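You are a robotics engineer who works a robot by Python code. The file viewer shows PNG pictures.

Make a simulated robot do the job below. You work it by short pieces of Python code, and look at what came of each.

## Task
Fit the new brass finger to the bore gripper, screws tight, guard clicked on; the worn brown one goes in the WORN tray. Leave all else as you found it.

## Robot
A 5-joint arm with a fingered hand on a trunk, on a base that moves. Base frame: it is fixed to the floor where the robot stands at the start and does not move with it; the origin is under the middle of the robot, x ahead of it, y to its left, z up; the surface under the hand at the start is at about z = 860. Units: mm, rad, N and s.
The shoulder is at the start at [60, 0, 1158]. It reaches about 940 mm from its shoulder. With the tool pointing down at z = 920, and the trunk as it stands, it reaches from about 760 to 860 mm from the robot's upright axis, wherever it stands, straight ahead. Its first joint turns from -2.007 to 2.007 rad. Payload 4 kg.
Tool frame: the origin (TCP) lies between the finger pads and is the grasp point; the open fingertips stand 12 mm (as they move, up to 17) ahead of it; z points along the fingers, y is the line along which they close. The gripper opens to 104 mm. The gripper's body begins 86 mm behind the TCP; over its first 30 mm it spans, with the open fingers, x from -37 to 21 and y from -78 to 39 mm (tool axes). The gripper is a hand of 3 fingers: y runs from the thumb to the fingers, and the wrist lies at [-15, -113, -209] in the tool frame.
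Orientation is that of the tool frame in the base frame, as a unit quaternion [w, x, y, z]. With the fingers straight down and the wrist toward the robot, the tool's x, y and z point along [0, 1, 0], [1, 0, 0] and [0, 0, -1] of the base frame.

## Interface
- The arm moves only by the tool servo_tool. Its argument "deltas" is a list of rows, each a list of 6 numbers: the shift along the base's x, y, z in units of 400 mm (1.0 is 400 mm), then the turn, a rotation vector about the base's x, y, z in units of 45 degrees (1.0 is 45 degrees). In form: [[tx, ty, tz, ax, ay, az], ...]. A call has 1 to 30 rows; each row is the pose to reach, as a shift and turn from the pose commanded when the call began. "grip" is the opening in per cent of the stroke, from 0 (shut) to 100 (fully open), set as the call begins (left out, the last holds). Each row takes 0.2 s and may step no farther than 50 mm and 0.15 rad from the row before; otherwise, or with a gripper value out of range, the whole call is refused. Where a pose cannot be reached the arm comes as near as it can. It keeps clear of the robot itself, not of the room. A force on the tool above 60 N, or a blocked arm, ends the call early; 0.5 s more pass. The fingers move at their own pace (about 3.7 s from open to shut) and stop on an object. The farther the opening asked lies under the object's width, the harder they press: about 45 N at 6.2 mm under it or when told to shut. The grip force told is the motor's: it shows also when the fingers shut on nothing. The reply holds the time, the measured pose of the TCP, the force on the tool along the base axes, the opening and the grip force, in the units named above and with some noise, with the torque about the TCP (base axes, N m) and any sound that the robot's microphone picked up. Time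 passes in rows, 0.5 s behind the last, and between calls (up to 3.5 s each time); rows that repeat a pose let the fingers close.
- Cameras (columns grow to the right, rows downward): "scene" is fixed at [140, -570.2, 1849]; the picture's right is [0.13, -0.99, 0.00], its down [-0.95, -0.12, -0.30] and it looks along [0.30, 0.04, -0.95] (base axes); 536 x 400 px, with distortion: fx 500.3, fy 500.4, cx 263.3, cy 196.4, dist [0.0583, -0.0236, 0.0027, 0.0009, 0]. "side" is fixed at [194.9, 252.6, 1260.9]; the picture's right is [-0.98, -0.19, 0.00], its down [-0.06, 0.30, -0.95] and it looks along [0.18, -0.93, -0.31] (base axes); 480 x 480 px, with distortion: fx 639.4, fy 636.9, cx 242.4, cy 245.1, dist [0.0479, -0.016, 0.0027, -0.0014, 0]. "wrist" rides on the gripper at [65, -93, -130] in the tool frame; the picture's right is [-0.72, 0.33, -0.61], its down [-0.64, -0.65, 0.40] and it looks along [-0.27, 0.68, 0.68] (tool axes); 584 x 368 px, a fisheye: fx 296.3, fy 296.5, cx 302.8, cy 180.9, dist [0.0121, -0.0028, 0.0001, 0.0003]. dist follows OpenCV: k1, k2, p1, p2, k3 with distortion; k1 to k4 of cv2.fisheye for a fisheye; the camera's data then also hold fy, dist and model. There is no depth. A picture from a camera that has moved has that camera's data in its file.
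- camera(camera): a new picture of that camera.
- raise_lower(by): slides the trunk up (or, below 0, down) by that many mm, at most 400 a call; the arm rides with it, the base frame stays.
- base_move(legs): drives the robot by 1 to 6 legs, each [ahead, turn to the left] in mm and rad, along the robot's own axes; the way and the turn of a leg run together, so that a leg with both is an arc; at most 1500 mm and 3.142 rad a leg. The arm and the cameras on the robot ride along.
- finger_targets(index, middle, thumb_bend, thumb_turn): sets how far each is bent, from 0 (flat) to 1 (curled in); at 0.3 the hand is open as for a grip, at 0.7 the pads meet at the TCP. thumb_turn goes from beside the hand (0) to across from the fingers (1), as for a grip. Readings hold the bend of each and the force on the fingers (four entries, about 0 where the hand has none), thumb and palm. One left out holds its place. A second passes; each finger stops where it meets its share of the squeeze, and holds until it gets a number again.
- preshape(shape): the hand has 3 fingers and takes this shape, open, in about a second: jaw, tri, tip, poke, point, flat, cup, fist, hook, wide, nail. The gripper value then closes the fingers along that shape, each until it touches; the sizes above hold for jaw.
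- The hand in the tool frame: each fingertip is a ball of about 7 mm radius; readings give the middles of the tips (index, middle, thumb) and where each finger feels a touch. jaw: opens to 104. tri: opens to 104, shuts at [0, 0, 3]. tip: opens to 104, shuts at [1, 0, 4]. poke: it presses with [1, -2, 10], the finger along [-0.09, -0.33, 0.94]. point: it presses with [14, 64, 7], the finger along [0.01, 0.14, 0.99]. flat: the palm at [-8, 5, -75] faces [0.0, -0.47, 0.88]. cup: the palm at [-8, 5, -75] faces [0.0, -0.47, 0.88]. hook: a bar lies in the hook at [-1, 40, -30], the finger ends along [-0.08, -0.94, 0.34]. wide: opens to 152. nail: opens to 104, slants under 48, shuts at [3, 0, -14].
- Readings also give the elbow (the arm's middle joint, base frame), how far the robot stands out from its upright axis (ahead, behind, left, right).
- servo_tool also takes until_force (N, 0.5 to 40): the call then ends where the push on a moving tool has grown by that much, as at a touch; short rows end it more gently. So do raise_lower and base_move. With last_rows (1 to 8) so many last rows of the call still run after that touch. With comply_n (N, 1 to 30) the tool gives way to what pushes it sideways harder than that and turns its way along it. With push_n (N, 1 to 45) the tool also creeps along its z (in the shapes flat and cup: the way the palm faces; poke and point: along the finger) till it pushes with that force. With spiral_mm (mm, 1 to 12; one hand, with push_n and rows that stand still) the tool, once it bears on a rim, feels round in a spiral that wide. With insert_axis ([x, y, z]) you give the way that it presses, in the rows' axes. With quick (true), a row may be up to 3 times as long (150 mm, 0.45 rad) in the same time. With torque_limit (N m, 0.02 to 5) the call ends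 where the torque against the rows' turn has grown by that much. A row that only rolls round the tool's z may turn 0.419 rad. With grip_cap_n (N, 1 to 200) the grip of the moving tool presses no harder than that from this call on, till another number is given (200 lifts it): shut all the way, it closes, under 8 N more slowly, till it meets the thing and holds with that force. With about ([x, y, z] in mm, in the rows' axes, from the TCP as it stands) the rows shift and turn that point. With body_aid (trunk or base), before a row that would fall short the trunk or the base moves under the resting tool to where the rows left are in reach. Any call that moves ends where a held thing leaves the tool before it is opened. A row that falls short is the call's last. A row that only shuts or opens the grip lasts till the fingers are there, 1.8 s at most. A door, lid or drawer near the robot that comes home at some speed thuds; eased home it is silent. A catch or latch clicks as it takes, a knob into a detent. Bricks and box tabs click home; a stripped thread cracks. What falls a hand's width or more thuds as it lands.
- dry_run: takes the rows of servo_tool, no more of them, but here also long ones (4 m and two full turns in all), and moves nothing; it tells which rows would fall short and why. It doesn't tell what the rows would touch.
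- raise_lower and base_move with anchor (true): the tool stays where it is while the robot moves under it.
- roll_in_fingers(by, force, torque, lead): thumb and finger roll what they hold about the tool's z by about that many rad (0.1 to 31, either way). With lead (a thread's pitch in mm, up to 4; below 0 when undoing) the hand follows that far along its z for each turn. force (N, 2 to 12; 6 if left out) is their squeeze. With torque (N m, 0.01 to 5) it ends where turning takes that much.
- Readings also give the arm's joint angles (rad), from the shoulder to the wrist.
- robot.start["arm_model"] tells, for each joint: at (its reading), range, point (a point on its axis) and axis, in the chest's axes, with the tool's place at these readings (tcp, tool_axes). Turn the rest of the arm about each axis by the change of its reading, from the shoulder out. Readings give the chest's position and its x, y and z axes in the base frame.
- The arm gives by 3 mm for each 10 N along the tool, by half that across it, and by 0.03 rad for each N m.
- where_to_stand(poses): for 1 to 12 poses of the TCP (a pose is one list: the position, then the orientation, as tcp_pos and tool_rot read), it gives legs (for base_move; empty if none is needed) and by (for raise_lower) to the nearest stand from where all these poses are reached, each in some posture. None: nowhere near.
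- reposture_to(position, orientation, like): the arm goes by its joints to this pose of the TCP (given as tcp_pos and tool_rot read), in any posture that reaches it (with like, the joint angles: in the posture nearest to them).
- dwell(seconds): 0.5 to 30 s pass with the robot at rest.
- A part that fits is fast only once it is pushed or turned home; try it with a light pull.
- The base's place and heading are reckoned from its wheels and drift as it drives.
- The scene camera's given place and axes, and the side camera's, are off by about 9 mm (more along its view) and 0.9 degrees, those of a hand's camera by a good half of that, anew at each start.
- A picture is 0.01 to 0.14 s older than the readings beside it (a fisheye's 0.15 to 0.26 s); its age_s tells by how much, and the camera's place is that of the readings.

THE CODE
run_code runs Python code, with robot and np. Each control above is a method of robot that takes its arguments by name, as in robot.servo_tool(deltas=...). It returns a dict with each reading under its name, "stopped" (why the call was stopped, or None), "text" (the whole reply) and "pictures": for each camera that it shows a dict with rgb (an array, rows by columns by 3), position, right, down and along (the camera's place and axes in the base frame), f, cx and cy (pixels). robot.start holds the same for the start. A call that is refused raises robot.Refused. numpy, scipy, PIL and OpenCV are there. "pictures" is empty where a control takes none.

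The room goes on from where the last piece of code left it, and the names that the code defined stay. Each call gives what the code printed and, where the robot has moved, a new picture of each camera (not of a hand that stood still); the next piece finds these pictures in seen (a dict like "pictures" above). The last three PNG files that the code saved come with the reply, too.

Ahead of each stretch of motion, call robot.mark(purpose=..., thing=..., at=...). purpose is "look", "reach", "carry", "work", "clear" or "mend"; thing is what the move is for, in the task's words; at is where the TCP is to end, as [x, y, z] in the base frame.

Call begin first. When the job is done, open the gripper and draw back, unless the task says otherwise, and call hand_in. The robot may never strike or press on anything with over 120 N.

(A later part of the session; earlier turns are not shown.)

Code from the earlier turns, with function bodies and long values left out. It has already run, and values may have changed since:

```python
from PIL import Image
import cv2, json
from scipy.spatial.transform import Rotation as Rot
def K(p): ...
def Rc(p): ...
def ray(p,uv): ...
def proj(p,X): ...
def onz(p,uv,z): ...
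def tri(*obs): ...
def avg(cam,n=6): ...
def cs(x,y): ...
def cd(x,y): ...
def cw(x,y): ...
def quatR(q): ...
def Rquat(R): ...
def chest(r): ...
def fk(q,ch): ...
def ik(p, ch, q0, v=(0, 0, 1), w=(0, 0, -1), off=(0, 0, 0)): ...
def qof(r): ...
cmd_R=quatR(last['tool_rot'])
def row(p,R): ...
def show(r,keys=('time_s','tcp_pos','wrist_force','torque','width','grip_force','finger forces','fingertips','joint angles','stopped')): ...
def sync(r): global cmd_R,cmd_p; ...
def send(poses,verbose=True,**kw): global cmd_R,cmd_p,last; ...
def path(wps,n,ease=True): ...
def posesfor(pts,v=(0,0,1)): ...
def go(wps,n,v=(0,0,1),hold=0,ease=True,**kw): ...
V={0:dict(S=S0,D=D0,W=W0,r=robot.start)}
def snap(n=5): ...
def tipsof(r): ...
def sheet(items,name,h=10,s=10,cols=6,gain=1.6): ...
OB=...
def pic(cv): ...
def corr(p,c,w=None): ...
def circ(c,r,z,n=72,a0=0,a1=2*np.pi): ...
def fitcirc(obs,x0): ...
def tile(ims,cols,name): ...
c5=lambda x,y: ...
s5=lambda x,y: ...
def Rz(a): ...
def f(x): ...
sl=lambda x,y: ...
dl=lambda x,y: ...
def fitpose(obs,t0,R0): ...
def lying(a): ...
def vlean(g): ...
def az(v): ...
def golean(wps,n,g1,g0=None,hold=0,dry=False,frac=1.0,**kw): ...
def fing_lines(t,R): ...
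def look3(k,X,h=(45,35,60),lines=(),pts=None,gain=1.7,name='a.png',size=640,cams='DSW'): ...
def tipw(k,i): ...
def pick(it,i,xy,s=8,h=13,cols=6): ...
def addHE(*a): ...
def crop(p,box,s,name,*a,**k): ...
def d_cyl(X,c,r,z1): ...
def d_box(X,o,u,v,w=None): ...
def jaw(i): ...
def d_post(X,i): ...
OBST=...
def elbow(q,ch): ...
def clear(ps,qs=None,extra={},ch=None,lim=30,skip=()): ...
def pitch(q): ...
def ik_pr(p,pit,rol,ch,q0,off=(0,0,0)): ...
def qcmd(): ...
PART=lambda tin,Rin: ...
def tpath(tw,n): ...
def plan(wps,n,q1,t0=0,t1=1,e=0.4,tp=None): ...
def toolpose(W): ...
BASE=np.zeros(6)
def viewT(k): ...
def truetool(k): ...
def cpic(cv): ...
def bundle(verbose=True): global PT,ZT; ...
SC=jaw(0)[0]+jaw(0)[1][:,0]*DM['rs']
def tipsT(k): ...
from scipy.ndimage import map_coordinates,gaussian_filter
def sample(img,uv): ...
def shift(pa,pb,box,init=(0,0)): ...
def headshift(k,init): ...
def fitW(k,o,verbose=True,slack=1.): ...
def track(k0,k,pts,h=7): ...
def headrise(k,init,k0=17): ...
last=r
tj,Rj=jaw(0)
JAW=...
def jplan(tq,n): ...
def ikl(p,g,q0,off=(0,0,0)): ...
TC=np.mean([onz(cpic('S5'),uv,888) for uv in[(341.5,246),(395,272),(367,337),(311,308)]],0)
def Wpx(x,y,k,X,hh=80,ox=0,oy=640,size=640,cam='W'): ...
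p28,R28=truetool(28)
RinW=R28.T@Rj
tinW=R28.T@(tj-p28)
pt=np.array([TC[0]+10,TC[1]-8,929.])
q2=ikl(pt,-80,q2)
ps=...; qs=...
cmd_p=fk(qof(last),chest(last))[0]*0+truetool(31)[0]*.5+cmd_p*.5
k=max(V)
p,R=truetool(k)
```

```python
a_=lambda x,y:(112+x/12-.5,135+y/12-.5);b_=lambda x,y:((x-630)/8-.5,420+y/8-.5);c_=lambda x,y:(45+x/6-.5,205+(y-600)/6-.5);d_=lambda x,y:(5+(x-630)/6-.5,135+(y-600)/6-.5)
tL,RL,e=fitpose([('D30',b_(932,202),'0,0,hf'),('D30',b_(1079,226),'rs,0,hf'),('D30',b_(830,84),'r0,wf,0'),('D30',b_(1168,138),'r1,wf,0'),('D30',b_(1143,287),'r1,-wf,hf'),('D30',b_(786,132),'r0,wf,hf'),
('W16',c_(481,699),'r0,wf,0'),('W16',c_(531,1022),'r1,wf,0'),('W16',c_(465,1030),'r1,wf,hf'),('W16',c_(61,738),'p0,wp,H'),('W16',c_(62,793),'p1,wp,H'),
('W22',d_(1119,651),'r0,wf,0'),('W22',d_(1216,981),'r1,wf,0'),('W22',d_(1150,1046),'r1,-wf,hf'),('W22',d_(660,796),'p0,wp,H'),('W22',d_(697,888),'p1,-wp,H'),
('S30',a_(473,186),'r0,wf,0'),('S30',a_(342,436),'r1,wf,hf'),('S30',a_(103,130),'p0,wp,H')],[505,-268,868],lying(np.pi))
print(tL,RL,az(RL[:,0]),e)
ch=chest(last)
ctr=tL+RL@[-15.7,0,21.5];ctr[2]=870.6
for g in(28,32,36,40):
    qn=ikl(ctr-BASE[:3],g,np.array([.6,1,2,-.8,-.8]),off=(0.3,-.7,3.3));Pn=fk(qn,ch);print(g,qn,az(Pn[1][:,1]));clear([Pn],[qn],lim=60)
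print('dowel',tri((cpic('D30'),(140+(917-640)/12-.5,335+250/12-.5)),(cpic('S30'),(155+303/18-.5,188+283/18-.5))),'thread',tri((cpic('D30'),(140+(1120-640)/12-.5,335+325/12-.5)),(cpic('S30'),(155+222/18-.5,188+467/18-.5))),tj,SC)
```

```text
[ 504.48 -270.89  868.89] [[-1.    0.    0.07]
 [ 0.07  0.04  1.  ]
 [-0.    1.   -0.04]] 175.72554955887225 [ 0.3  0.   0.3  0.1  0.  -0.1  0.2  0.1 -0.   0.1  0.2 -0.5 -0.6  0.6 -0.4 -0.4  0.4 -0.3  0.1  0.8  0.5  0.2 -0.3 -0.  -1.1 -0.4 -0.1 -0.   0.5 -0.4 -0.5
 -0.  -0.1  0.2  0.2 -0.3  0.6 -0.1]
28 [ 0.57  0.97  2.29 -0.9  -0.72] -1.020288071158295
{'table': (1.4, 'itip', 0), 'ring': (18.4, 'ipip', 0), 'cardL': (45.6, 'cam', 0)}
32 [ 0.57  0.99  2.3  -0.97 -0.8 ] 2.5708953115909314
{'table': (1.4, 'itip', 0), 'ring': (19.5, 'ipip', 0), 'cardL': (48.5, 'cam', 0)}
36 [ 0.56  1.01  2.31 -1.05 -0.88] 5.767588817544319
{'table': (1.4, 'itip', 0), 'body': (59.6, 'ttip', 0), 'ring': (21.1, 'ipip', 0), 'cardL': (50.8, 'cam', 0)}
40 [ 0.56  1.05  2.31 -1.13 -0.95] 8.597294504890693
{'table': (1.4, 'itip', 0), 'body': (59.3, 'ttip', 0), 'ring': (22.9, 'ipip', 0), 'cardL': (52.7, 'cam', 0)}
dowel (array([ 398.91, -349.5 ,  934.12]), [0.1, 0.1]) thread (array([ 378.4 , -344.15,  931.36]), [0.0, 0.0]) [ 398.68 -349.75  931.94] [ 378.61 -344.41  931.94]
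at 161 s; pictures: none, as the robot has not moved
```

```python
qn=ikl(ctr-BASE[:3],24.5,qn,off=(0.3,-.7,3.3));Pn=fk(qn,ch);print(qn,az(Pn[1][:,1]),Pn[0])
Rin=Pn[1].T@RL;tin=Pn[1].T@(tL-Pn[0])
for dz in(0,15,30):
    qi,e=ik(tj+[0,0,dz],ch,np.array([1.05,1.2,2.4,-1.7,1.3]),Rin[:,2],(0,0,1),tin);Pi=fk(qi,ch);print(qi,e,Pi[0],az((Pi[1]@Rin)[:,0]));clear([Pi],[qi],PART(tin,Rin))
qh=ikl(Pn[0]+[0,0,20],24.5,qn)
ps,qs=plan([(.2,(300,-665,1010)),(.45,(400,-490,1038)),(.7,(505,-320,1015)),(.86,(Pn[0][0],Pn[0][1]-3,945)),(1,Pn[0]+[0,0,20])],24,qh,t1=.92)
clear(ps,qs,{'itip':((0,30,4),9),'ttip':((0,-30,4),9)},lim=45)
print(robot.dry_run(deltas=[row(*x) for x in ps])['text'])
```

```text
[ 0.58  0.95  2.28 -0.84 -0.65] -4.502861592511352 [ 522.35 -249.02  873.78]
[ 1.1   1.18  2.43 -1.74  1.33] 1.0303892096618844e-10 [ 386.79 -362.18  954.87] 65.92451109693101
{'body': (3.9, 'heel', 0), 'post1': (22.2, 'heel', 0), 'post2': (18.8, 'toe', 0)}
[ 1.1   1.13  2.47 -1.72  1.33] 1.81911226338644e-13 [ 386.79 -362.18  969.87] 65.9245824156591
{'body': (18.9, 'toe', 0), 'post1': (22.2, 'heel', 0), 'post2': (18.8, 'toe', 0)}
[ 1.1   1.08  2.5  -1.7   1.33] 1.7939573392451752e-13 [ 386.79 -362.18  984.87] 65.92465373437736
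{'post1': (22.2, 'heel', 0), 'post2': (18.8, 'toe', 0)}
max step 39.8 0.169
{'table': (20.8, 'itip', 23), 'post1': (13.2, 'ttip', 13), 'post2': (16.5, 'ttip', 14), 'scr2': (40.2, 'ttip', 16), 'ring': (24.7, 'itip', 23), 'holder': (17.1, 'ttip', 6)}
every row is in reach
fingertips at the last pose, as now bent (base frame): [[542.0, -247.0, 888.0], [541.0, -263.0, 895.0], [501.0, -249.0, 891.0]]
at 161 s; pictures: scene, wrist, side
```

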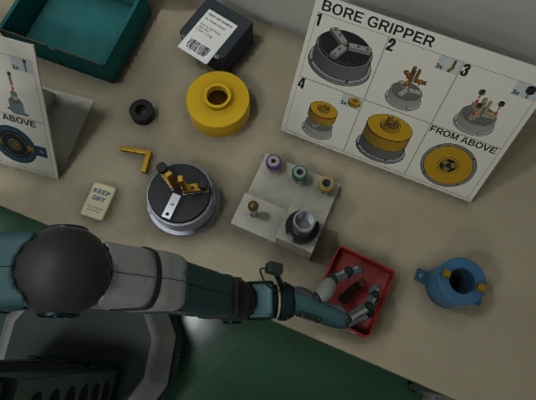

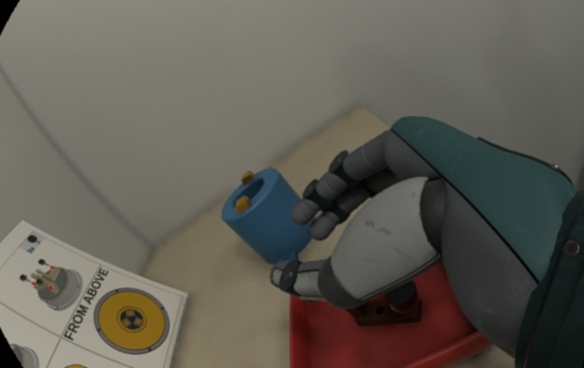

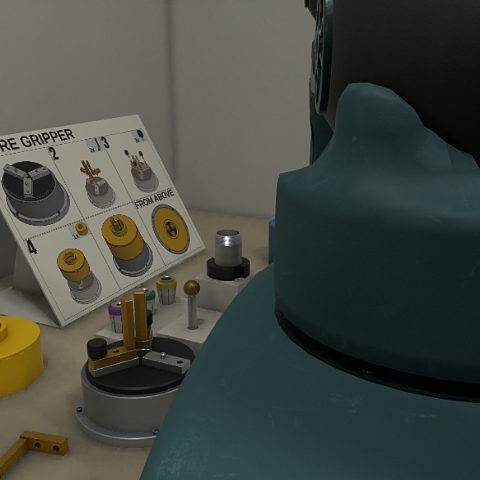

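```python
ps,qs=plan([(.2,(298,-668,1018)),(.45,(405,-490,1046)),(.7,(510,-322,1022)),(.86,(Pn[0][0],Pn[0][1]-3,948)),(1,Pn[0]+[0,0,18])],28,qh,t1=.97)
clear(ps,qs,{'itip':((0,30,4),9),'ttip':((0,-30,4),9)},lim=30)
robot.mark(purpose='reach',thing='new brass finger',at=list(Pn[0]))
r=robot.preshape(shape='tip');last=r
r=send(ps+[ps[-1]]*2,grip=18)
v=snap();k=max(V);print(truetool(k)[0],cmd_p);print((tipsT(k)-tL)@RL)
look3(k,ctr+[-10,0,10],h=(50,30,70),pts=np.r_[tipsT(k)[[0,2]],np.concatenate(fing_lines(tL,RL))],gain=2)
```

```text
max step 35.6 0.14
{'table': (18.8, 'itip', 27), 'post1': (23.0, 'ttip', 15), 'post2': (24.6, 'ttip', 16), 'ring': (24.4, 'itip', 27), 'holder': (21.7, 'ttip', 7)}
time_s: 168.3 | tcp_pos: [522.4, -248.5, 892.5] | wrist_force: [-0.1, 0.6, 0.8] | torque: [0.01, -0.02, 0.01] | width: 18.7 | grip_force: 0.0 | finger forces: [0.1, 0.1, 0.0, 0.0, 0.0, 0.0] | fingertips: [[-0.1, 16.0, 3.7], [-9.3, -4.5, -47.6], [0.0, -17.4, 2.6]] | joint angles: [0.581, 0.888, 0.0, 2.306, 0.0, -0.812, -0.646] | stopped: None
   >> mean force: [-0.03, 0.35, -0.13]
   >> joints allow a turn about the tool's z of: [0.0, 0.0]
view 33
[ 522.76 -249.65  891.02] [ 522.35 -249.02  891.78]
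[[-32.67  19.58  20.07]
 [-12.26  70.58  30.96]
 [  0.73  20.58  20.79]]
at 168 s; pictures: scene, wrist, side, a.png
```

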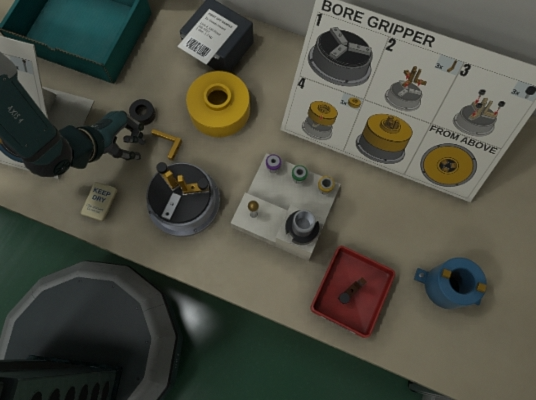

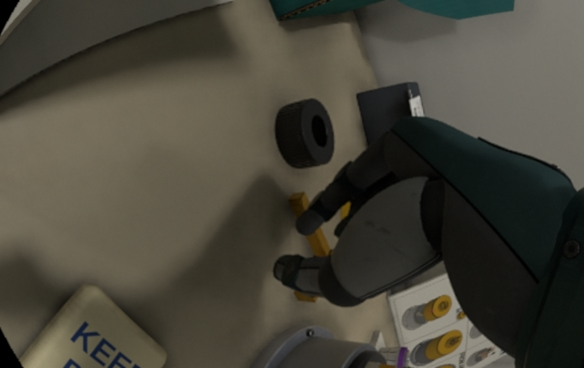

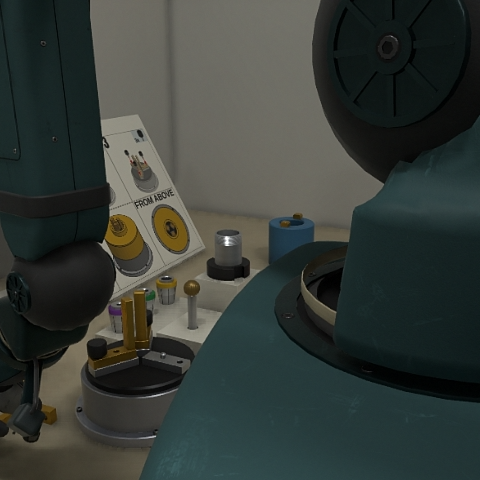

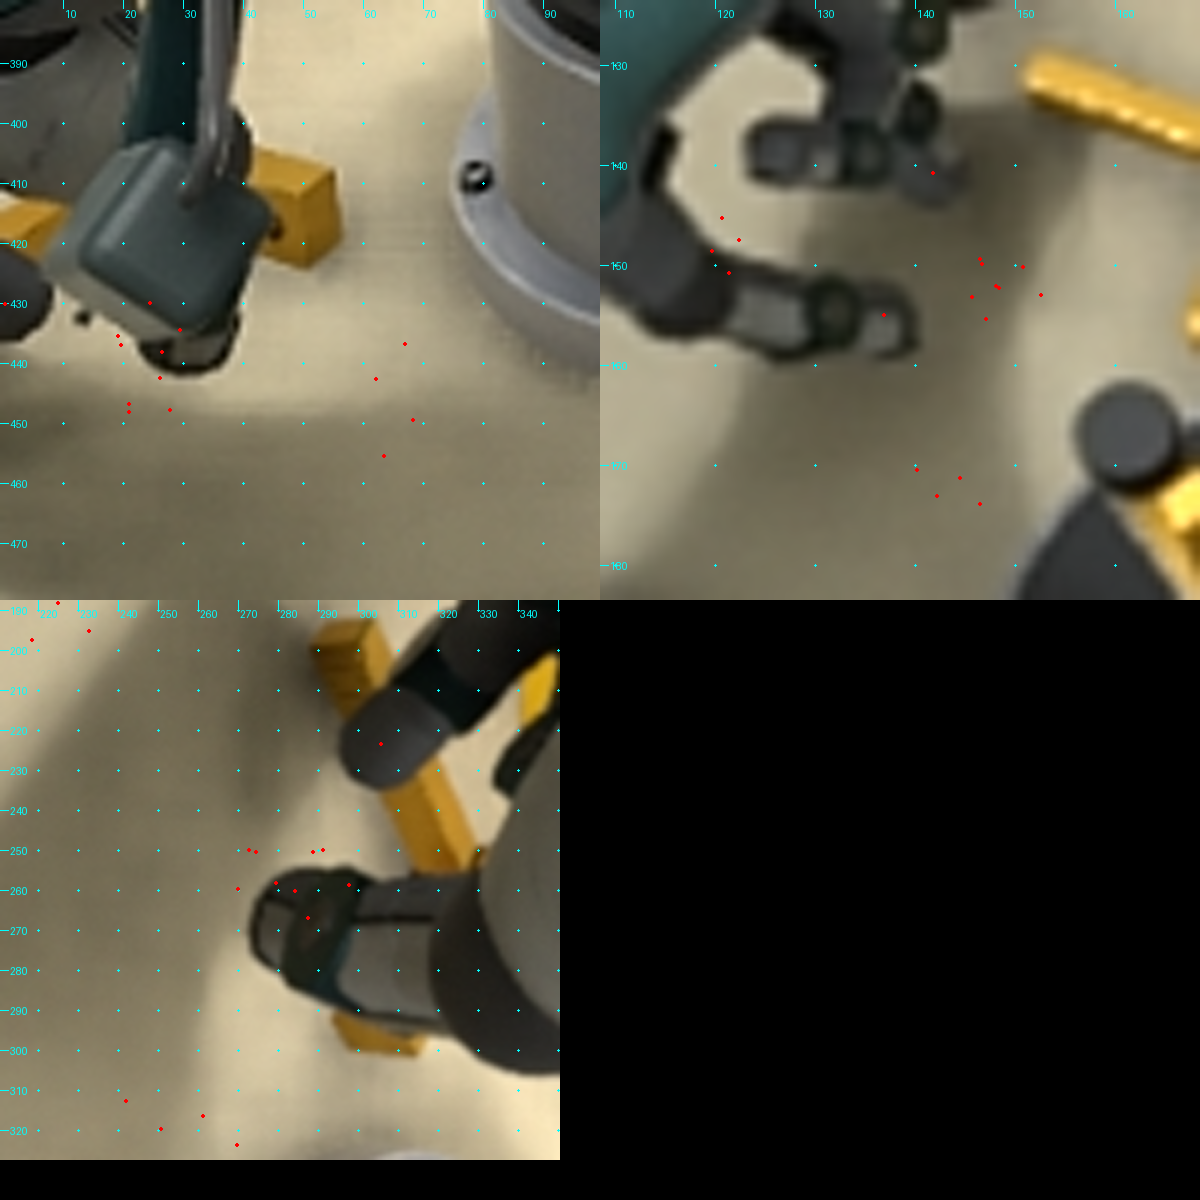

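```python
print(last['text'])
d=np.abs(V[33]['S']['rgb']-V[32]['S']['rgb']).max(2)
crop(np.dstack([d]*3)*4,(0,0,536,400),2,'a.png')
tile([crop(pic('S33'),(142,118,192,168),12,'/tmp/t.png',1.5,grid=10),crop(pic('D33'),(0,385,75,445),8,'/tmp/t.png',1.5,grid=10),crop(pic('W33'),(270,185,370,345),4,'/tmp/t.png',2,grid=10),crop(pic('W33'),(260,80,420,180),4,'/tmp/t.png',2.5,grid=10)],2,'b.png')
```

```text
time_s: 168.3
tcp_pos: [522.4, -248.5, 892.5]
tool_rot: [0.144, 0.718, 0.663, -0.155]
wrist_force: [-0.1, 0.6, 0.8]
mean force: [-0.03, 0.35, -0.13]
torque: [0.01, -0.02, 0.01]
width: 18.7
grip_force: 0.0
shape: tip
bend: [0.62, 0.93, 0.62, 1.0]
finger forces: [0.1, 0.1, 0.0, 0.0, 0.0, 0.0]
fingertips: [[-0.1, 16.0, 3.7], [-9.3, -4.5, -47.6], [0.0, -17.4, 2.6]]
joint angles: [0.581, 0.888, 0.0, 2.306, 0.0, -0.812, -0.646]
elbow: [401.8, -159.2, 1445.2]
joints allow a turn about the tool's z of: [0.0, 0.0]
trunk travel left (down, up): [-773.0, 217.0]
robot x, y, heading: [101.1, -0.7, -0.002]
stands out: [467.0, 286.0, 326.0, 326.0]
chest position: [100.4, 0.2, 1259.7]
chest axes: [[1.0, 0.0, 0.0], [0.0, 1.0, 0.0], [0.0, 0.0, 1.0]]
at 168 s; pictures: a.png, b.png
```

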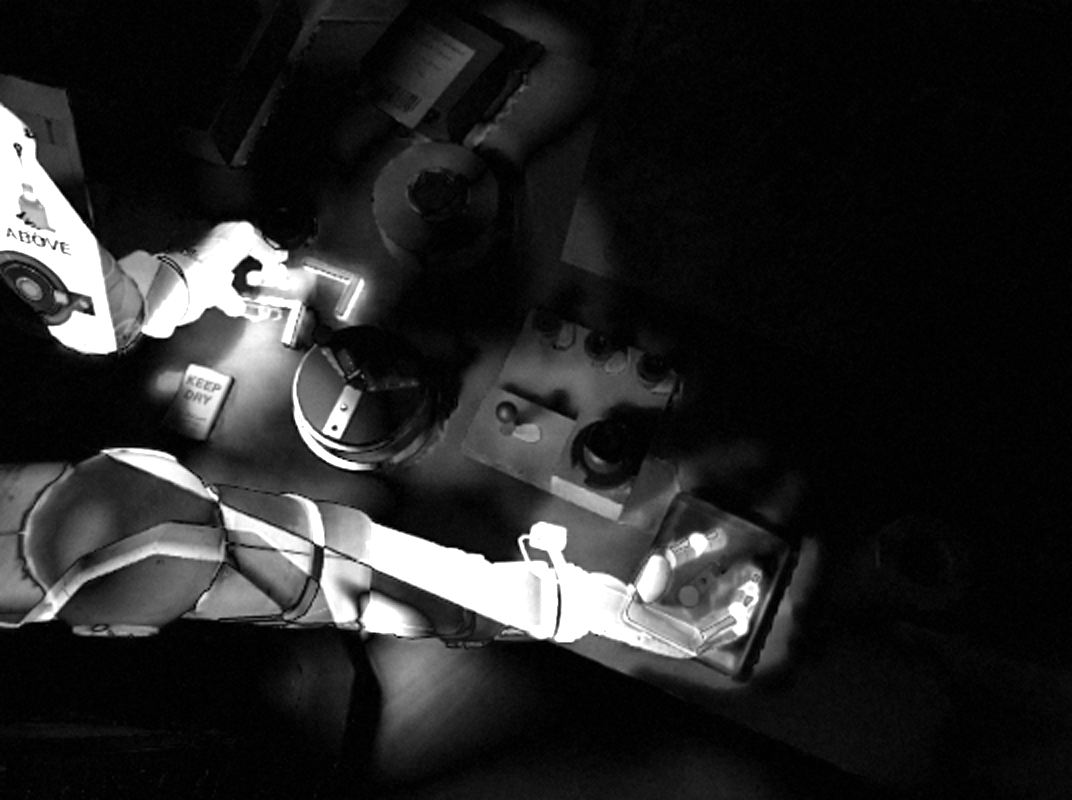

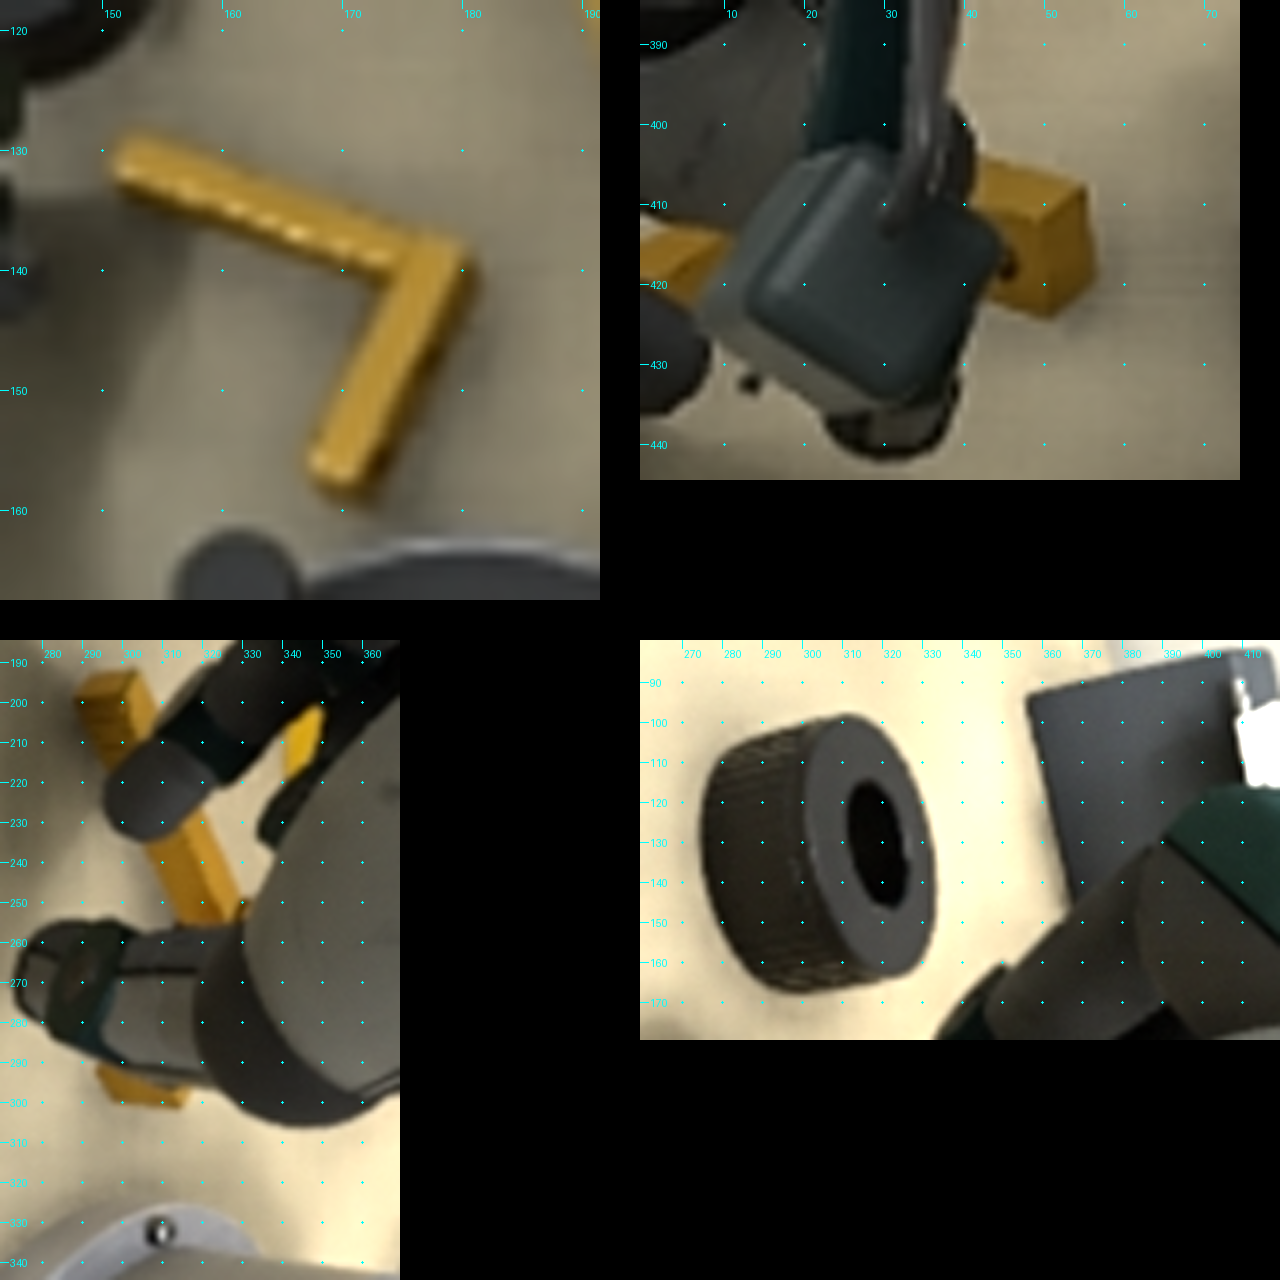

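```python
tL_old,RL_old=tL.copy(),RL.copy()
OB['ring']['W33']=(260+(878-640)/4-.5,80+(844-640)/4-.5);OB['bolt2']['W33']=(270+163/4-.5,185+(1231-640)/4-.5)
fitW(33,[(PT[n],o['W33']) for n,o in OB.items() if 'W33' in o])
a_=lambda x,y:(142+x/12-.5,118+y/12-.5);b_=lambda x,y:((x-640)/8-.5,385+y/8-.5);c_=lambda x,y:(270+x/4-.5,185+(y-640)/4-.5)
tL,RL,e=fitpose([('D33',b_(1089,184),'r1,wf,0'),('D33',b_(1049,321),'r1,-wf,hf'),('D33',b_(1100,280),'r1,-wf,0'),('D33',b_(1038,220),'r1,wf,hf'),
('W33',c_(138,668),'p0,wp,H'),('W33',c_(72,706),'p1,-wp,H'),('W33',c_(120,700),'p1,wp,H'),('W33',c_(183,1109),'r1,wf,0'),('W33',c_(113,1102),'r1,-wf,0'),
('S33',a_(467,243),'r0,wf,0'),('S33',a_(305,470),'r1,wf,hf'),('S33',a_(126,128),'p0,wp,H'),('S33',a_(367,505),'r1,-wf,0')],[535,-320,868],lying(2.9))
print(tL,RL,az(RL[:,0]),e)
ctr=tL+RL@[-15.7,0,21.5];ctr[2]=870.6
for g in(14,18,22):
    qn=ikl(ctr-BASE[:3],g,qn,off=(0.0,-.7,3.2));Pn=fk(qn,ch);print(g,qn,Pn[0],az(Pn[1][:,1]));clear([Pn],[qn],{'ipip':((7,37,-33),11),'tmcp':((0,-36,-45),13)},lim=40)
```

```text
DW 33 [-0.89 -0.88  0.5   0.   -0.29 -0.88] res [ 0.  0. -0.  0.]
[ 540.1  -323.83  868.43] [[-0.97  0.02  0.23]
 [ 0.23  0.07  0.97]
 [ 0.    1.   -0.08]] 166.46050141799617 [-0.1  0.6  1.   0.2  0.3  0.3  0.4  1.   0.1  1.5 -0.2 -0.   0.5 -0.7  3.  -1.3  3.7 -0.6 -0.4  0.5 -0.3 -0.1  0.1  1.4  0.4  1.3]
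14 [ 0.65  0.95  2.05 -0.54 -0.39] [ 561.13 -305.76  873.73] -19.60724444013954
{'table': (1.3, 'itip', 0), 'guard': (23.4, 'mpip', 0), 'ring': (34.6, 'ipip', 0)}
18 [ 0.64  0.96  2.06 -0.58 -0.49] [ 561.13 -305.47  873.67] -14.636266738148695
{'table': (1.3, 'itip', 0), 'guard': (26.8, 'mpip', 0), 'ring': (29.0, 'ipip', 0)}
22 [ 0.64  0.97  2.08 -0.64 -0.59] [ 561.11 -305.2   873.59] -10.061869757849022
{'table': (1.2, 'itip', 0), 'guard': (30.7, 'mpip', 0), 'ring': (23.8, 'ipip', 0)}
at 168 s; pictures: none, as the robot has not moved
```

```python
from scipy.ndimage import binary_dilation
FD=dict(r0=-20.,r1=28.5,wf=7.8,hf=9.5,p0=-19.6,p1=-11.8,wp=5.9,H=66.9,rs=20.8,rh=3.0,ch=0.5)
def convex(o,d,N,b):
    den=d@N.T;num=b-N@o
    with np.errstate(divide='ignore',invalid='ignore'): t=num/den
    te=np.where(den<0,t,-np.inf);tx=np.where(den>0,t,np.inf)
    i=te.argmax(1);t0=te.max(1);return np.where(t0<tx.min(1),t0,np.inf),i
def boxplanes(lo,hi,c):
    N=[];b=[];E=np.eye(3);m=(np.array(lo)+hi)/2;h=(np.array(hi)-lo)/2
    for i in range(3):
        for s in(1,-1): N.append(s*E[i]);b.append(s*m[i]+h[i])
    for i,j in((0,1),(0,2),(1,2)):
        for s in(1,-1):
            for u in(1,-1): n=s*E[i]+u*E[j];N.append(n);b.append(n@m+h[i]+h[j]-c)
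    return np.array(N,np.float32),np.array(b,np.float32)
def cast(o,d,t,R,D):
    o=(R.T@(o-t)).astype(np.float32);d=d@R.astype(np.float32)
    t1,i1=convex(o,d,*boxplanes([D['r0'],-D['wf'],0],[D['r1'],D['wf'],D['hf']],D['ch']))
    t2,i2=convex(o,d,*boxplanes([D['p0'],-D['wp'],D['hf']-1],[D['p1'],D['wp'],D['H']],D['ch']))
    tt=np.minimum(t1,t2);lab=np.where(t1<=t2,i1,18+i2)+1;lab[np.isinf(tt)]=0
    m=np.where((lab==5)|(lab==6))[0];X=o+d[m]*tt[m,None]
    lab[m[np.hypot(X[:,0],X[:,1])<D['rh']]]=37;lab[m[np.hypot(X[:,0]-D['rs'],X[:,1])<D['rh']]]=38
    return lab
class Patch:
    def __init__(s,cv,t,R,occ=(),ss=3,bgcv=None,auto=True):
        s.cv=cv;p=cpic(cv);s.ss=ss;s.sig={'D':.5,'S':.7,'W':.8}[cv[0]]
        uv=proj(p,np.concatenate(fing_lines(t,R)));H_,W_=p['rgb'].shape[:2]
        x0,y0=np.maximum(uv.min(0).astype(int)-8,0);x1,y1=np.minimum(uv.max(0).astype(int)+9,[W_,H_]);s.box=(x0,y0,x1,y1)
        s.I=np.asarray(p['rgb'],float)[y0:y1,x0:x1];s.sh=s.I.shape[:2]
        u,w=np.meshgrid(x0+(np.arange((x1-x0)*ss)+.5)/ss-.5,y0+(np.arange((y1-y0)*ss)+.5)/ss-.5)
        rg=np.random.default_rng(0);s.uv=np.c_[u.ravel(),w.ravel()]+rg.uniform(-.5,.5,(u.size,2))/ss
        s.d=ray(p,s.uv).astype(np.float32);s.o=np.array(p['position']);s.occ=np.zeros(s.sh,np.uint8)
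        for poly in occ: cv2.fillPoly(s.occ,[(np.array(poly)-[x0,y0]).round().astype(np.int32)],1)
        s.sel=np.ones(len(s.d),bool)
    def cover(s,t,R,D):
        lab=np.zeros(len(s.d),int);lab[s.sel]=cast(s.o,s.d[s.sel],t,R,D);lab=lab.reshape(s.sh[0],s.ss,s.sh[1],s.ss)
        L=[l for l in np.unique(lab) if l]
        return np.stack([gaussian_filter((lab==l).mean((1,3)),s.sig) for l in L],-1)
    def prep(s,t,R,D):
        s.sel=np.ones(len(s.d),bool);a=s.cover(t,R,D).sum(-1);obj=a>.5
        k=cv2.getStructuringElement(cv2.MORPH_ELLIPSE,(5,5));near=cv2.dilate(obj.astype(np.uint8),k)>0
        w=(~near&(s.occ==0)).astype(float);s.B=np.stack([gaussian_filter(s.I[...,c]*w,1.2,truncate=6)/(gaussian_filter(w,1.2,truncate=6)+1e-12) for c in range(3)],-1)
        s.m=near&(s.occ==0);s.sel=np.kron(binary_dilation(near,iterations=3),np.ones((s.ss,s.ss),bool)).ravel()
    def res(s,t,R,D,img=False):
        C=s.cover(t,R,D);y=s.I-s.B*(1-C.sum(-1))[...,None];A=C[s.m];mu=np.median(s.I[s.m&(C.sum(-1)>.9)],0)
        col=np.linalg.solve(A.T@A+.3*np.eye(A.shape[1]),A.T@y[s.m]+.3*mu)
        if img: return C@col+s.B*(1-C.sum(-1))[...,None]
        return (A@col-y[s.m]).ravel()
def fitrender(pats,t,R,D=None,dims=(),iters=6,prior=None,name='b.png'):
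    D=dict(D or FD);c0=np.array([-5,0,20.])
    def ap(x):
        R2=Rot.from_rotvec(x[3:6]/40).as_matrix()@R;D2=dict(D)
        for i,k in enumerate(dims): D2[k]+=x[6+i]
        return t+x[:3]+(R-R2)@c0,R2,D2
    n=6+len(dims)
    for itn in range(iters):
        for P in pats: P.prep(t,R,D)
        F=lambda x:np.concatenate([P.res(*ap(x)) for P in pats])
        r0=F(np.zeros(n));h=.3;J=np.stack([(F(h*e)-F(-h*e))/(2*h) for e in np.eye(n)],1)
        w=1/(1+(r0/10)**2);A=J.T@(J*w[:,None]);x=-np.linalg.solve(A+np.eye(n)*200,J.T@(w*r0))
        x*=1.5 if itn<iters-1 else 1;t,R,D=ap(x)
    print('last step',x,'sd',np.sqrt(np.diag(np.linalg.inv(A))*np.mean(w*r0**2)*12),'rms',r0.std().round(1))
    ims=[]
    for P in pats:
        P.prep(t,R,D);M=P.res(t,R,D,True);M=np.where(P.m[...,None],M,P.I*.5);sc=max(1,min(420//P.sh[1],400//P.sh[0]))
        for a in(P.I*1.7,M*1.7,128+3*(M-P.I)*P.m[...,None]): ims.append(Image.fromarray(np.clip(cv2.resize(a,None,fx=sc,fy=sc,interpolation=cv2.INTER_CUBIC),0,255).astype(np.uint8)))
    tile(ims,3,name)
    return t,R,D
import time;t0=time.time()
pats=[Patch(c,tL_old,RL_old) for c in('D30','S30','W22')]
_,_,D=fitrender(pats,tL_old,RL_old,dims=('r0','r1','wf','hf','p0','p1','wp','H','rs','rh'));print({k:round(float(v),2) for k,v in D.items()},time.time()-t0)
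```

```text
last step [-0.09  0.01  0.03  0.04  0.02  0.02 -0.08 -0.07 -0.03  0.07 -0.09 -0.07  0.01 -0.01  0.17 -0.02] sd [0.14 0.06 0.05 0.06 0.07 0.05 0.17 0.15 0.05 0.08 0.16 0.14 0.04 0.15 0.23 0.12] rms 5.8
{'r0': -19.82, 'r1': 28.76, 'wf': 8.12, 'hf': 10.5, 'p0': -19.77, 'p1': -11.34, 'wp': 6.21, 'H': 67.74, 'rs': 20.91, 'rh': 3.14, 'ch': 0.5} 12.567407608032227
at 168 s; pictures: b.png
```

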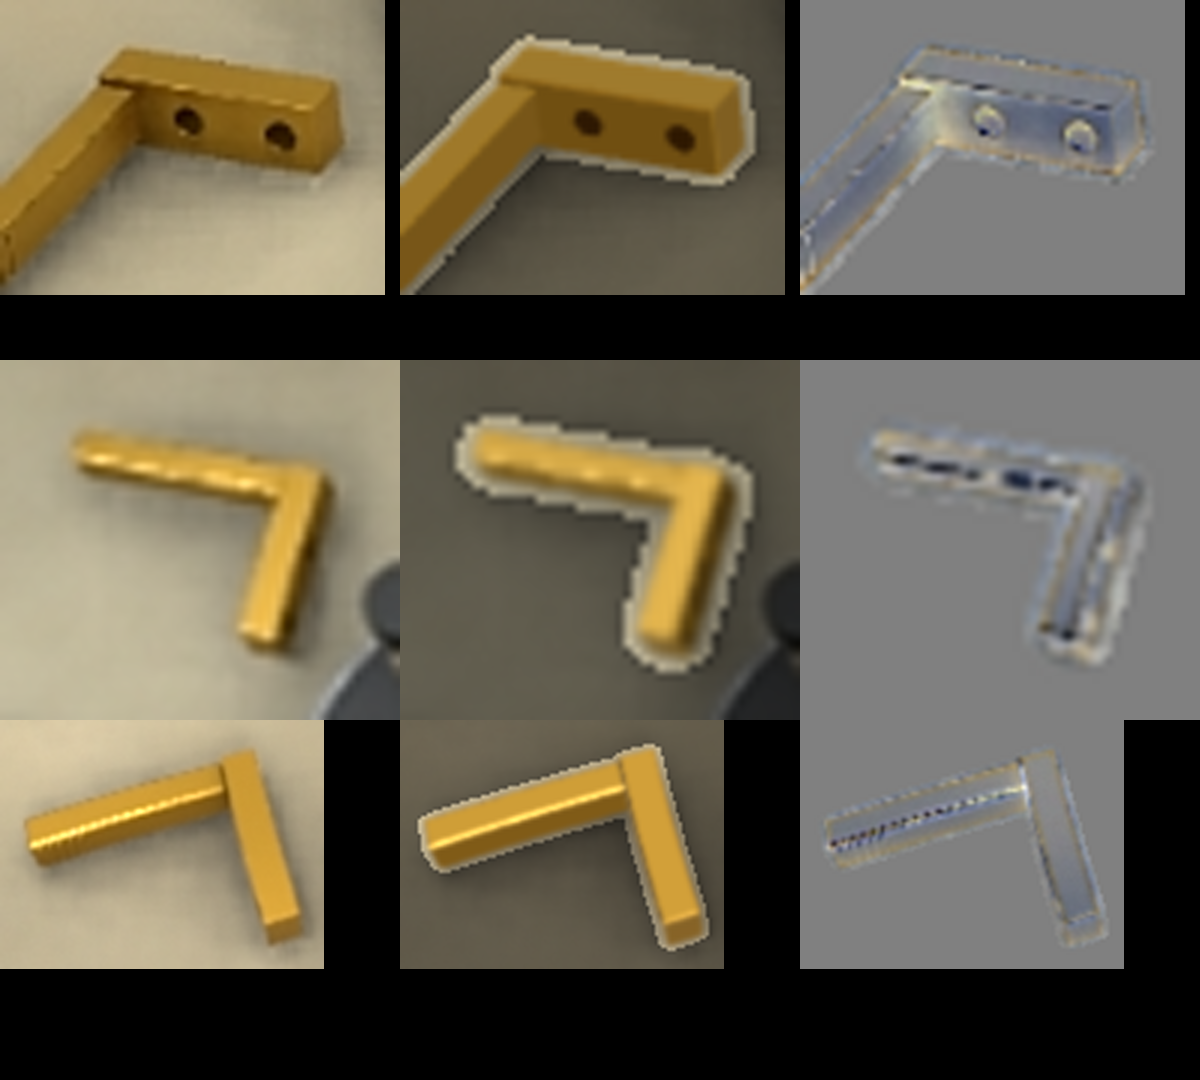

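```python
FD=dict(r0=-19.8,r1=28.7,wf=8.,hf=10.,p0=-19.7,p1=-11.6,wp=6.05,H=67.4,rs=20.9,rh=3.15,ch=0.5)
pats=[Patch('S33',tL,RL),Patch('D33',tL,RL,[[(0,380),(43,380),(43,411),(47,415),(43,422),(41,450),(0,450)]]),Patch('W33',tL,RL,[[(296,216),(306,207),(316,190),(370,190),(370,298),(317,296),(294,290),(260,290),(260,252),(330,252),(330,238),(320,230),(305,238),(290,232)]])]
tL,RL,_=fitrender(pats,tL,RL);print(tL,RL,az(RL[:,0]))
ctr=tL+RL@[-15.65,0,21.5];ctr[2]=870.6
qn=ikl(ctr-BASE[:3],18.5,qn,off=(0.0,-.7,3.2));Pn=fk(qn,ch);off=cmd_p-truetool(33)[0];print(Pn[0],az(Pn[1][:,1]),off)
tg=Pn[0]+[0,0.6,0]
robot.mark(purpose='reach',thing='new brass finger',at=list(tg))
ps,qs=plan([(.35,(538,-272,899)),(.7,tg+[-1,1,22]),(1,tg+[0,0,0.3])],10,qn,t1=.7)
clear(ps,qs)
r=send(ps+[ps[-1]]*2)
v=snap();k=max(V);print(truetool(k)[0],cmd_p);print((tipsT(k)-tL)@RL)
look3(k,ctr+[-10,0,10],h=(50,30,70),pts=np.r_[tipsT(k)[[0,2]],np.concatenate(fing_lines(tL,RL))],gain=2)
```

```text
last step [-0.04  0.02  0.04  0.03 -0.01 -0.03] sd [0.1  0.12 0.1  0.18 0.15 0.17] rms 10.4
[ 540.04 -324.49  868.33] [[-0.97  0.03  0.25]
 [ 0.25  0.06  0.97]
 [ 0.01  1.   -0.07]] 165.29378481366618
[ 561.36 -306.48  873.66] -14.121490597849332 [0.47 1.51 0.26]
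max step 14.3 0.034
{'table': (1.5, 'itip', 9), 'guard': (26.8, 'mpip', 9), 'ring': (28.6, 'ipip', 9)}
time_s: 170.8 | tcp_pos: [561.4, -306.4, 873.3] | wrist_force: [0.0, -0.7, -0.5] | torque: [0.0, 0.0, 0.02] | width: 18.7 | grip_force: 0.1 | finger forces: [0.1, 0.0, 0.0, 0.1, 0.0, 0.1] | fingertips: [[-0.1, 16.0, 3.7], [-9.3, -4.5, -47.6], [0.0, -17.4, 2.6]] | joint angles: [0.644, 0.956, 0.0, 2.059, 0.0, -0.588, -0.503] | stopped: None
   >> mean force: [0.28, -0.05, -0.23]
   >> joints allow a turn about the tool's z of: [0.0, 0.0]
view 34
[ 561.35 -306.9   874.61] [ 561.36 -305.88  873.96]
[[-32.12   4.6   21.01]
 [-10.87  56.27  24.92]
 [  1.29   5.17  21.21]]
at 171 s; pictures: scene, wrist, side, b.png, a.png
```

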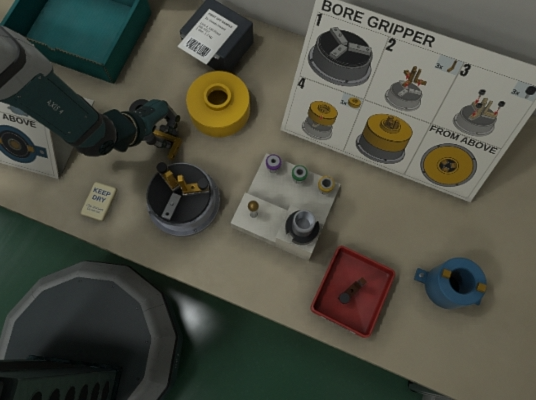

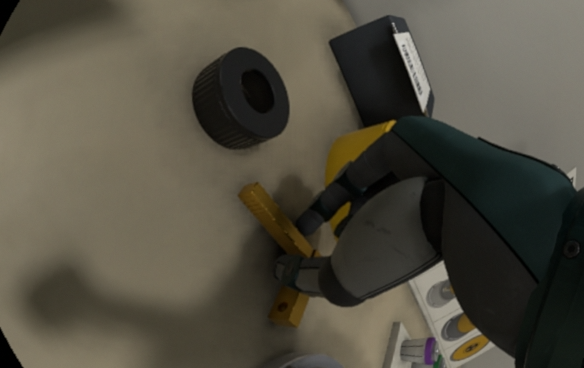

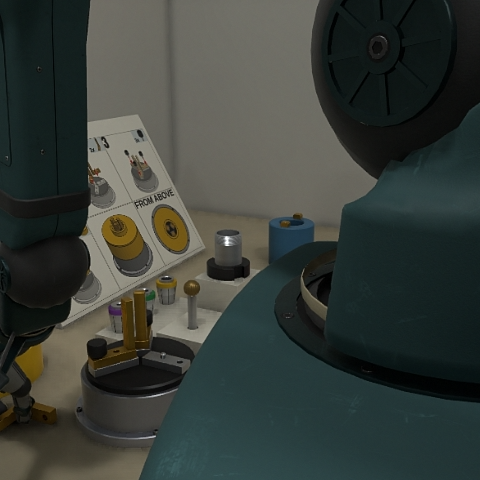

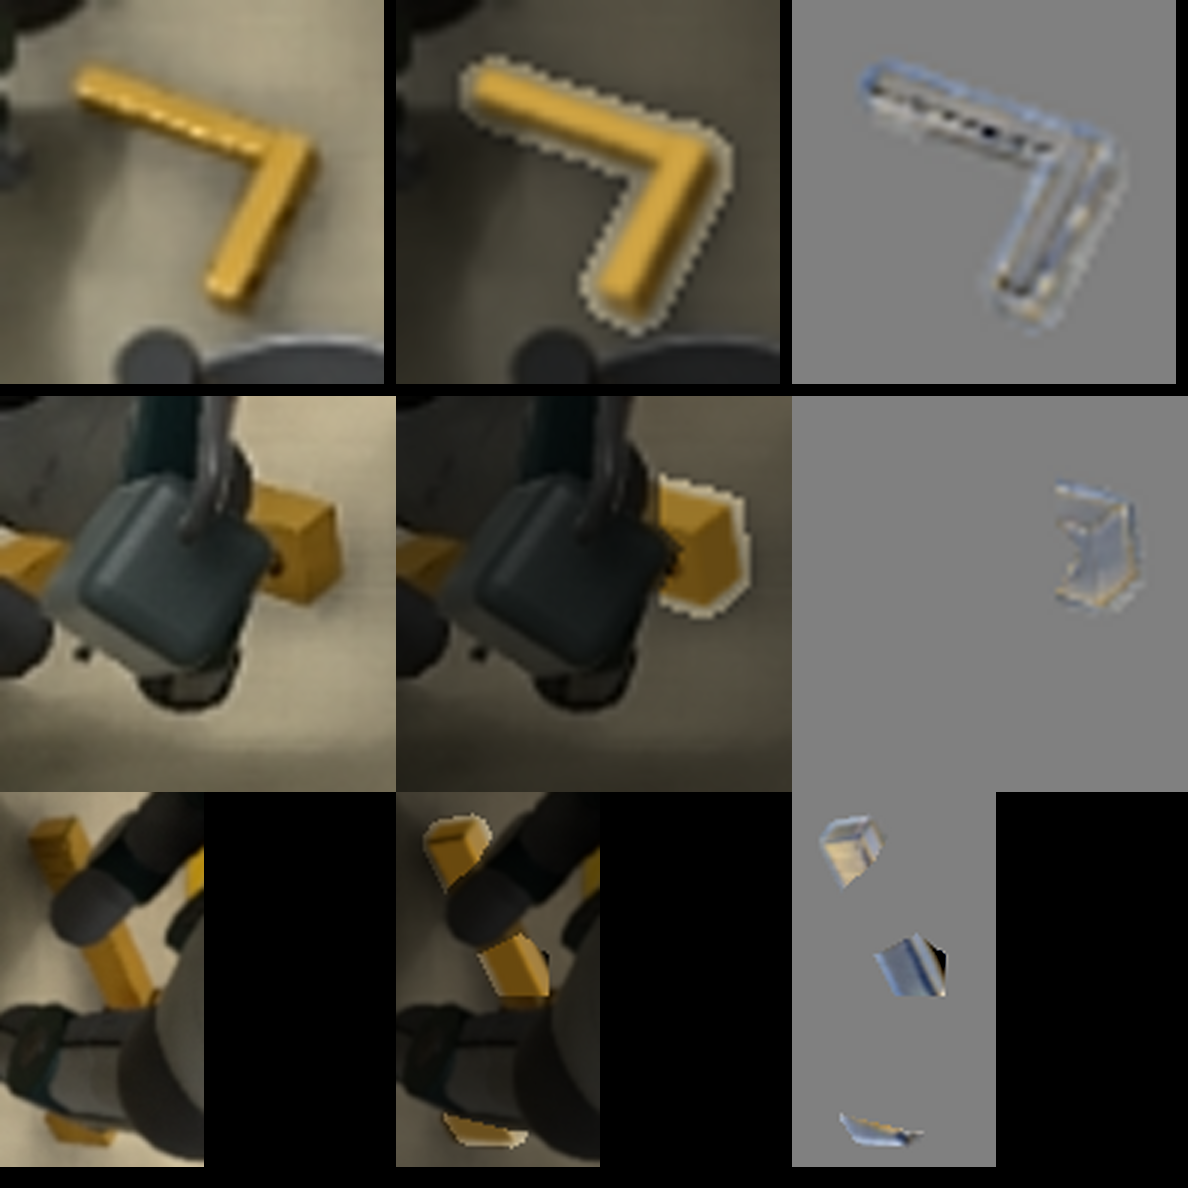

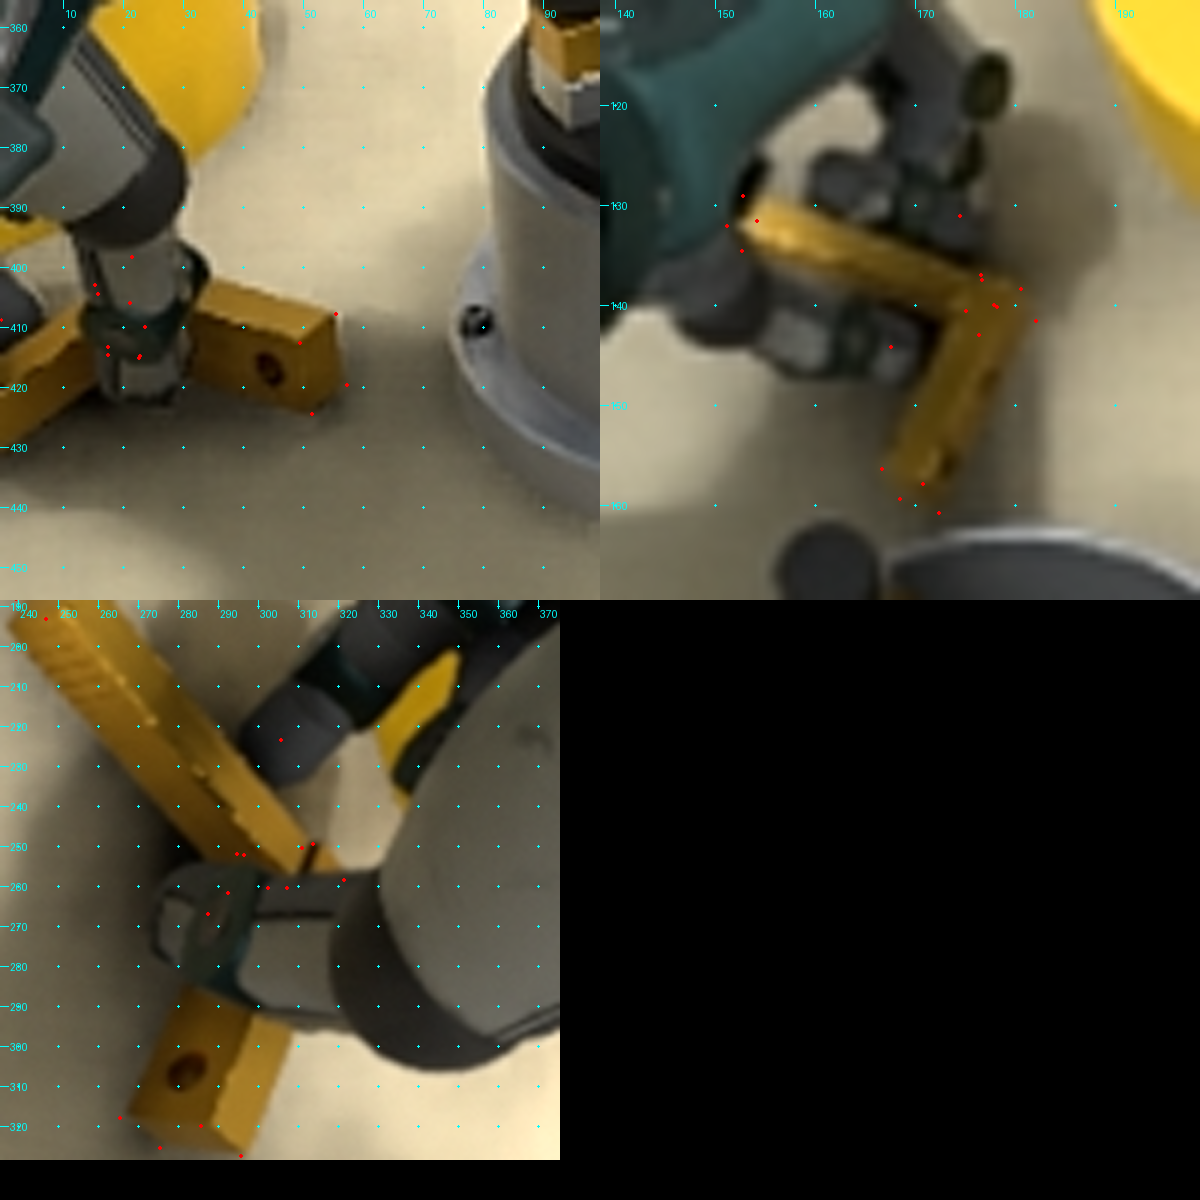

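```python
r=send([(cmd_p+[0,0,-1.5],cmd_R)]*5,grip=0,grip_cap_n=10)
v=snap(3);kg=max(V);print(truetool(kg)[0],(tipsT(kg)-tL)@RL)
F=r['finger forces']
if F[0]>5 and F[4]>5:
    robot.mark(purpose='carry',thing='new brass finger',at=[387,-362,955])
    r=golean([cmd_p+[0,0,20]],3,18.5,hold=2)
    v=snap()
k=max(V)
look3(k,ctr+[-10,0,20],h=(50,30,80),gain=2)
```

```text
time_s: 172.3 | tcp_pos: [561.0, -306.8, 872.2] | wrist_force: [-0.6, -0.1, -0.7] | torque: [-0.02, -0.02, -0.02] | width: 4.6 | grip_force: 9.2 | finger forces: [8.8, 0.0, 0.0, 0.0, 8.7, 0.0] | fingertips: [[0.8, 6.6, 4.1], [-9.0, -2.7, -51.2], [0.5, -11.9, 2.5]] | joint angles: [0.644, 0.96, 0.0, 2.058, 0.0, -0.59, -0.503] | stopped: None
   >> mean force: [0.4, -0.07, 0.18]
   >> touch: [[1.1, 2.2, 3.6], -, [1.3, -5.7, 2.1]]
   >> joints allow a turn about the tool's z of: [0.0, 0.0]
view 35
[ 561.87 -307.45  873.18] [[-23.39   2.42  21.42]
 [-13.26  58.26  25.85]
 [ -4.87   3.77  21.44]]
time_s: 173.4 | tcp_pos: [561.0, -305.2, 891.3] | wrist_force: [0.0, -0.1, -1.6] | torque: [-0.01, 0.01, 0.0] | width: 4.6 | grip_force: 10.0 | finger forces: [8.7, 0.0, 0.0, 0.0, 8.7, 0.0] | fingertips: [[0.8, 6.6, 4.1], [-8.9, -1.9, -59.9], [0.5, -11.9, 2.5]] | joint angles: [0.644, 0.902, 0.0, 2.089, 0.0, -0.562, -0.503] | stopped: None
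   >> mean force: [-0.44, 0.13, -1.26]
   >> touch: [[0.9, 2.9, 3.9], -, [0.3, -5.9, 3.7]]
   >> joints allow a turn about the tool's z of: [0.0, 0.0]
view 36
at 173 s; pictures: scene, wrist, side, a.png
```

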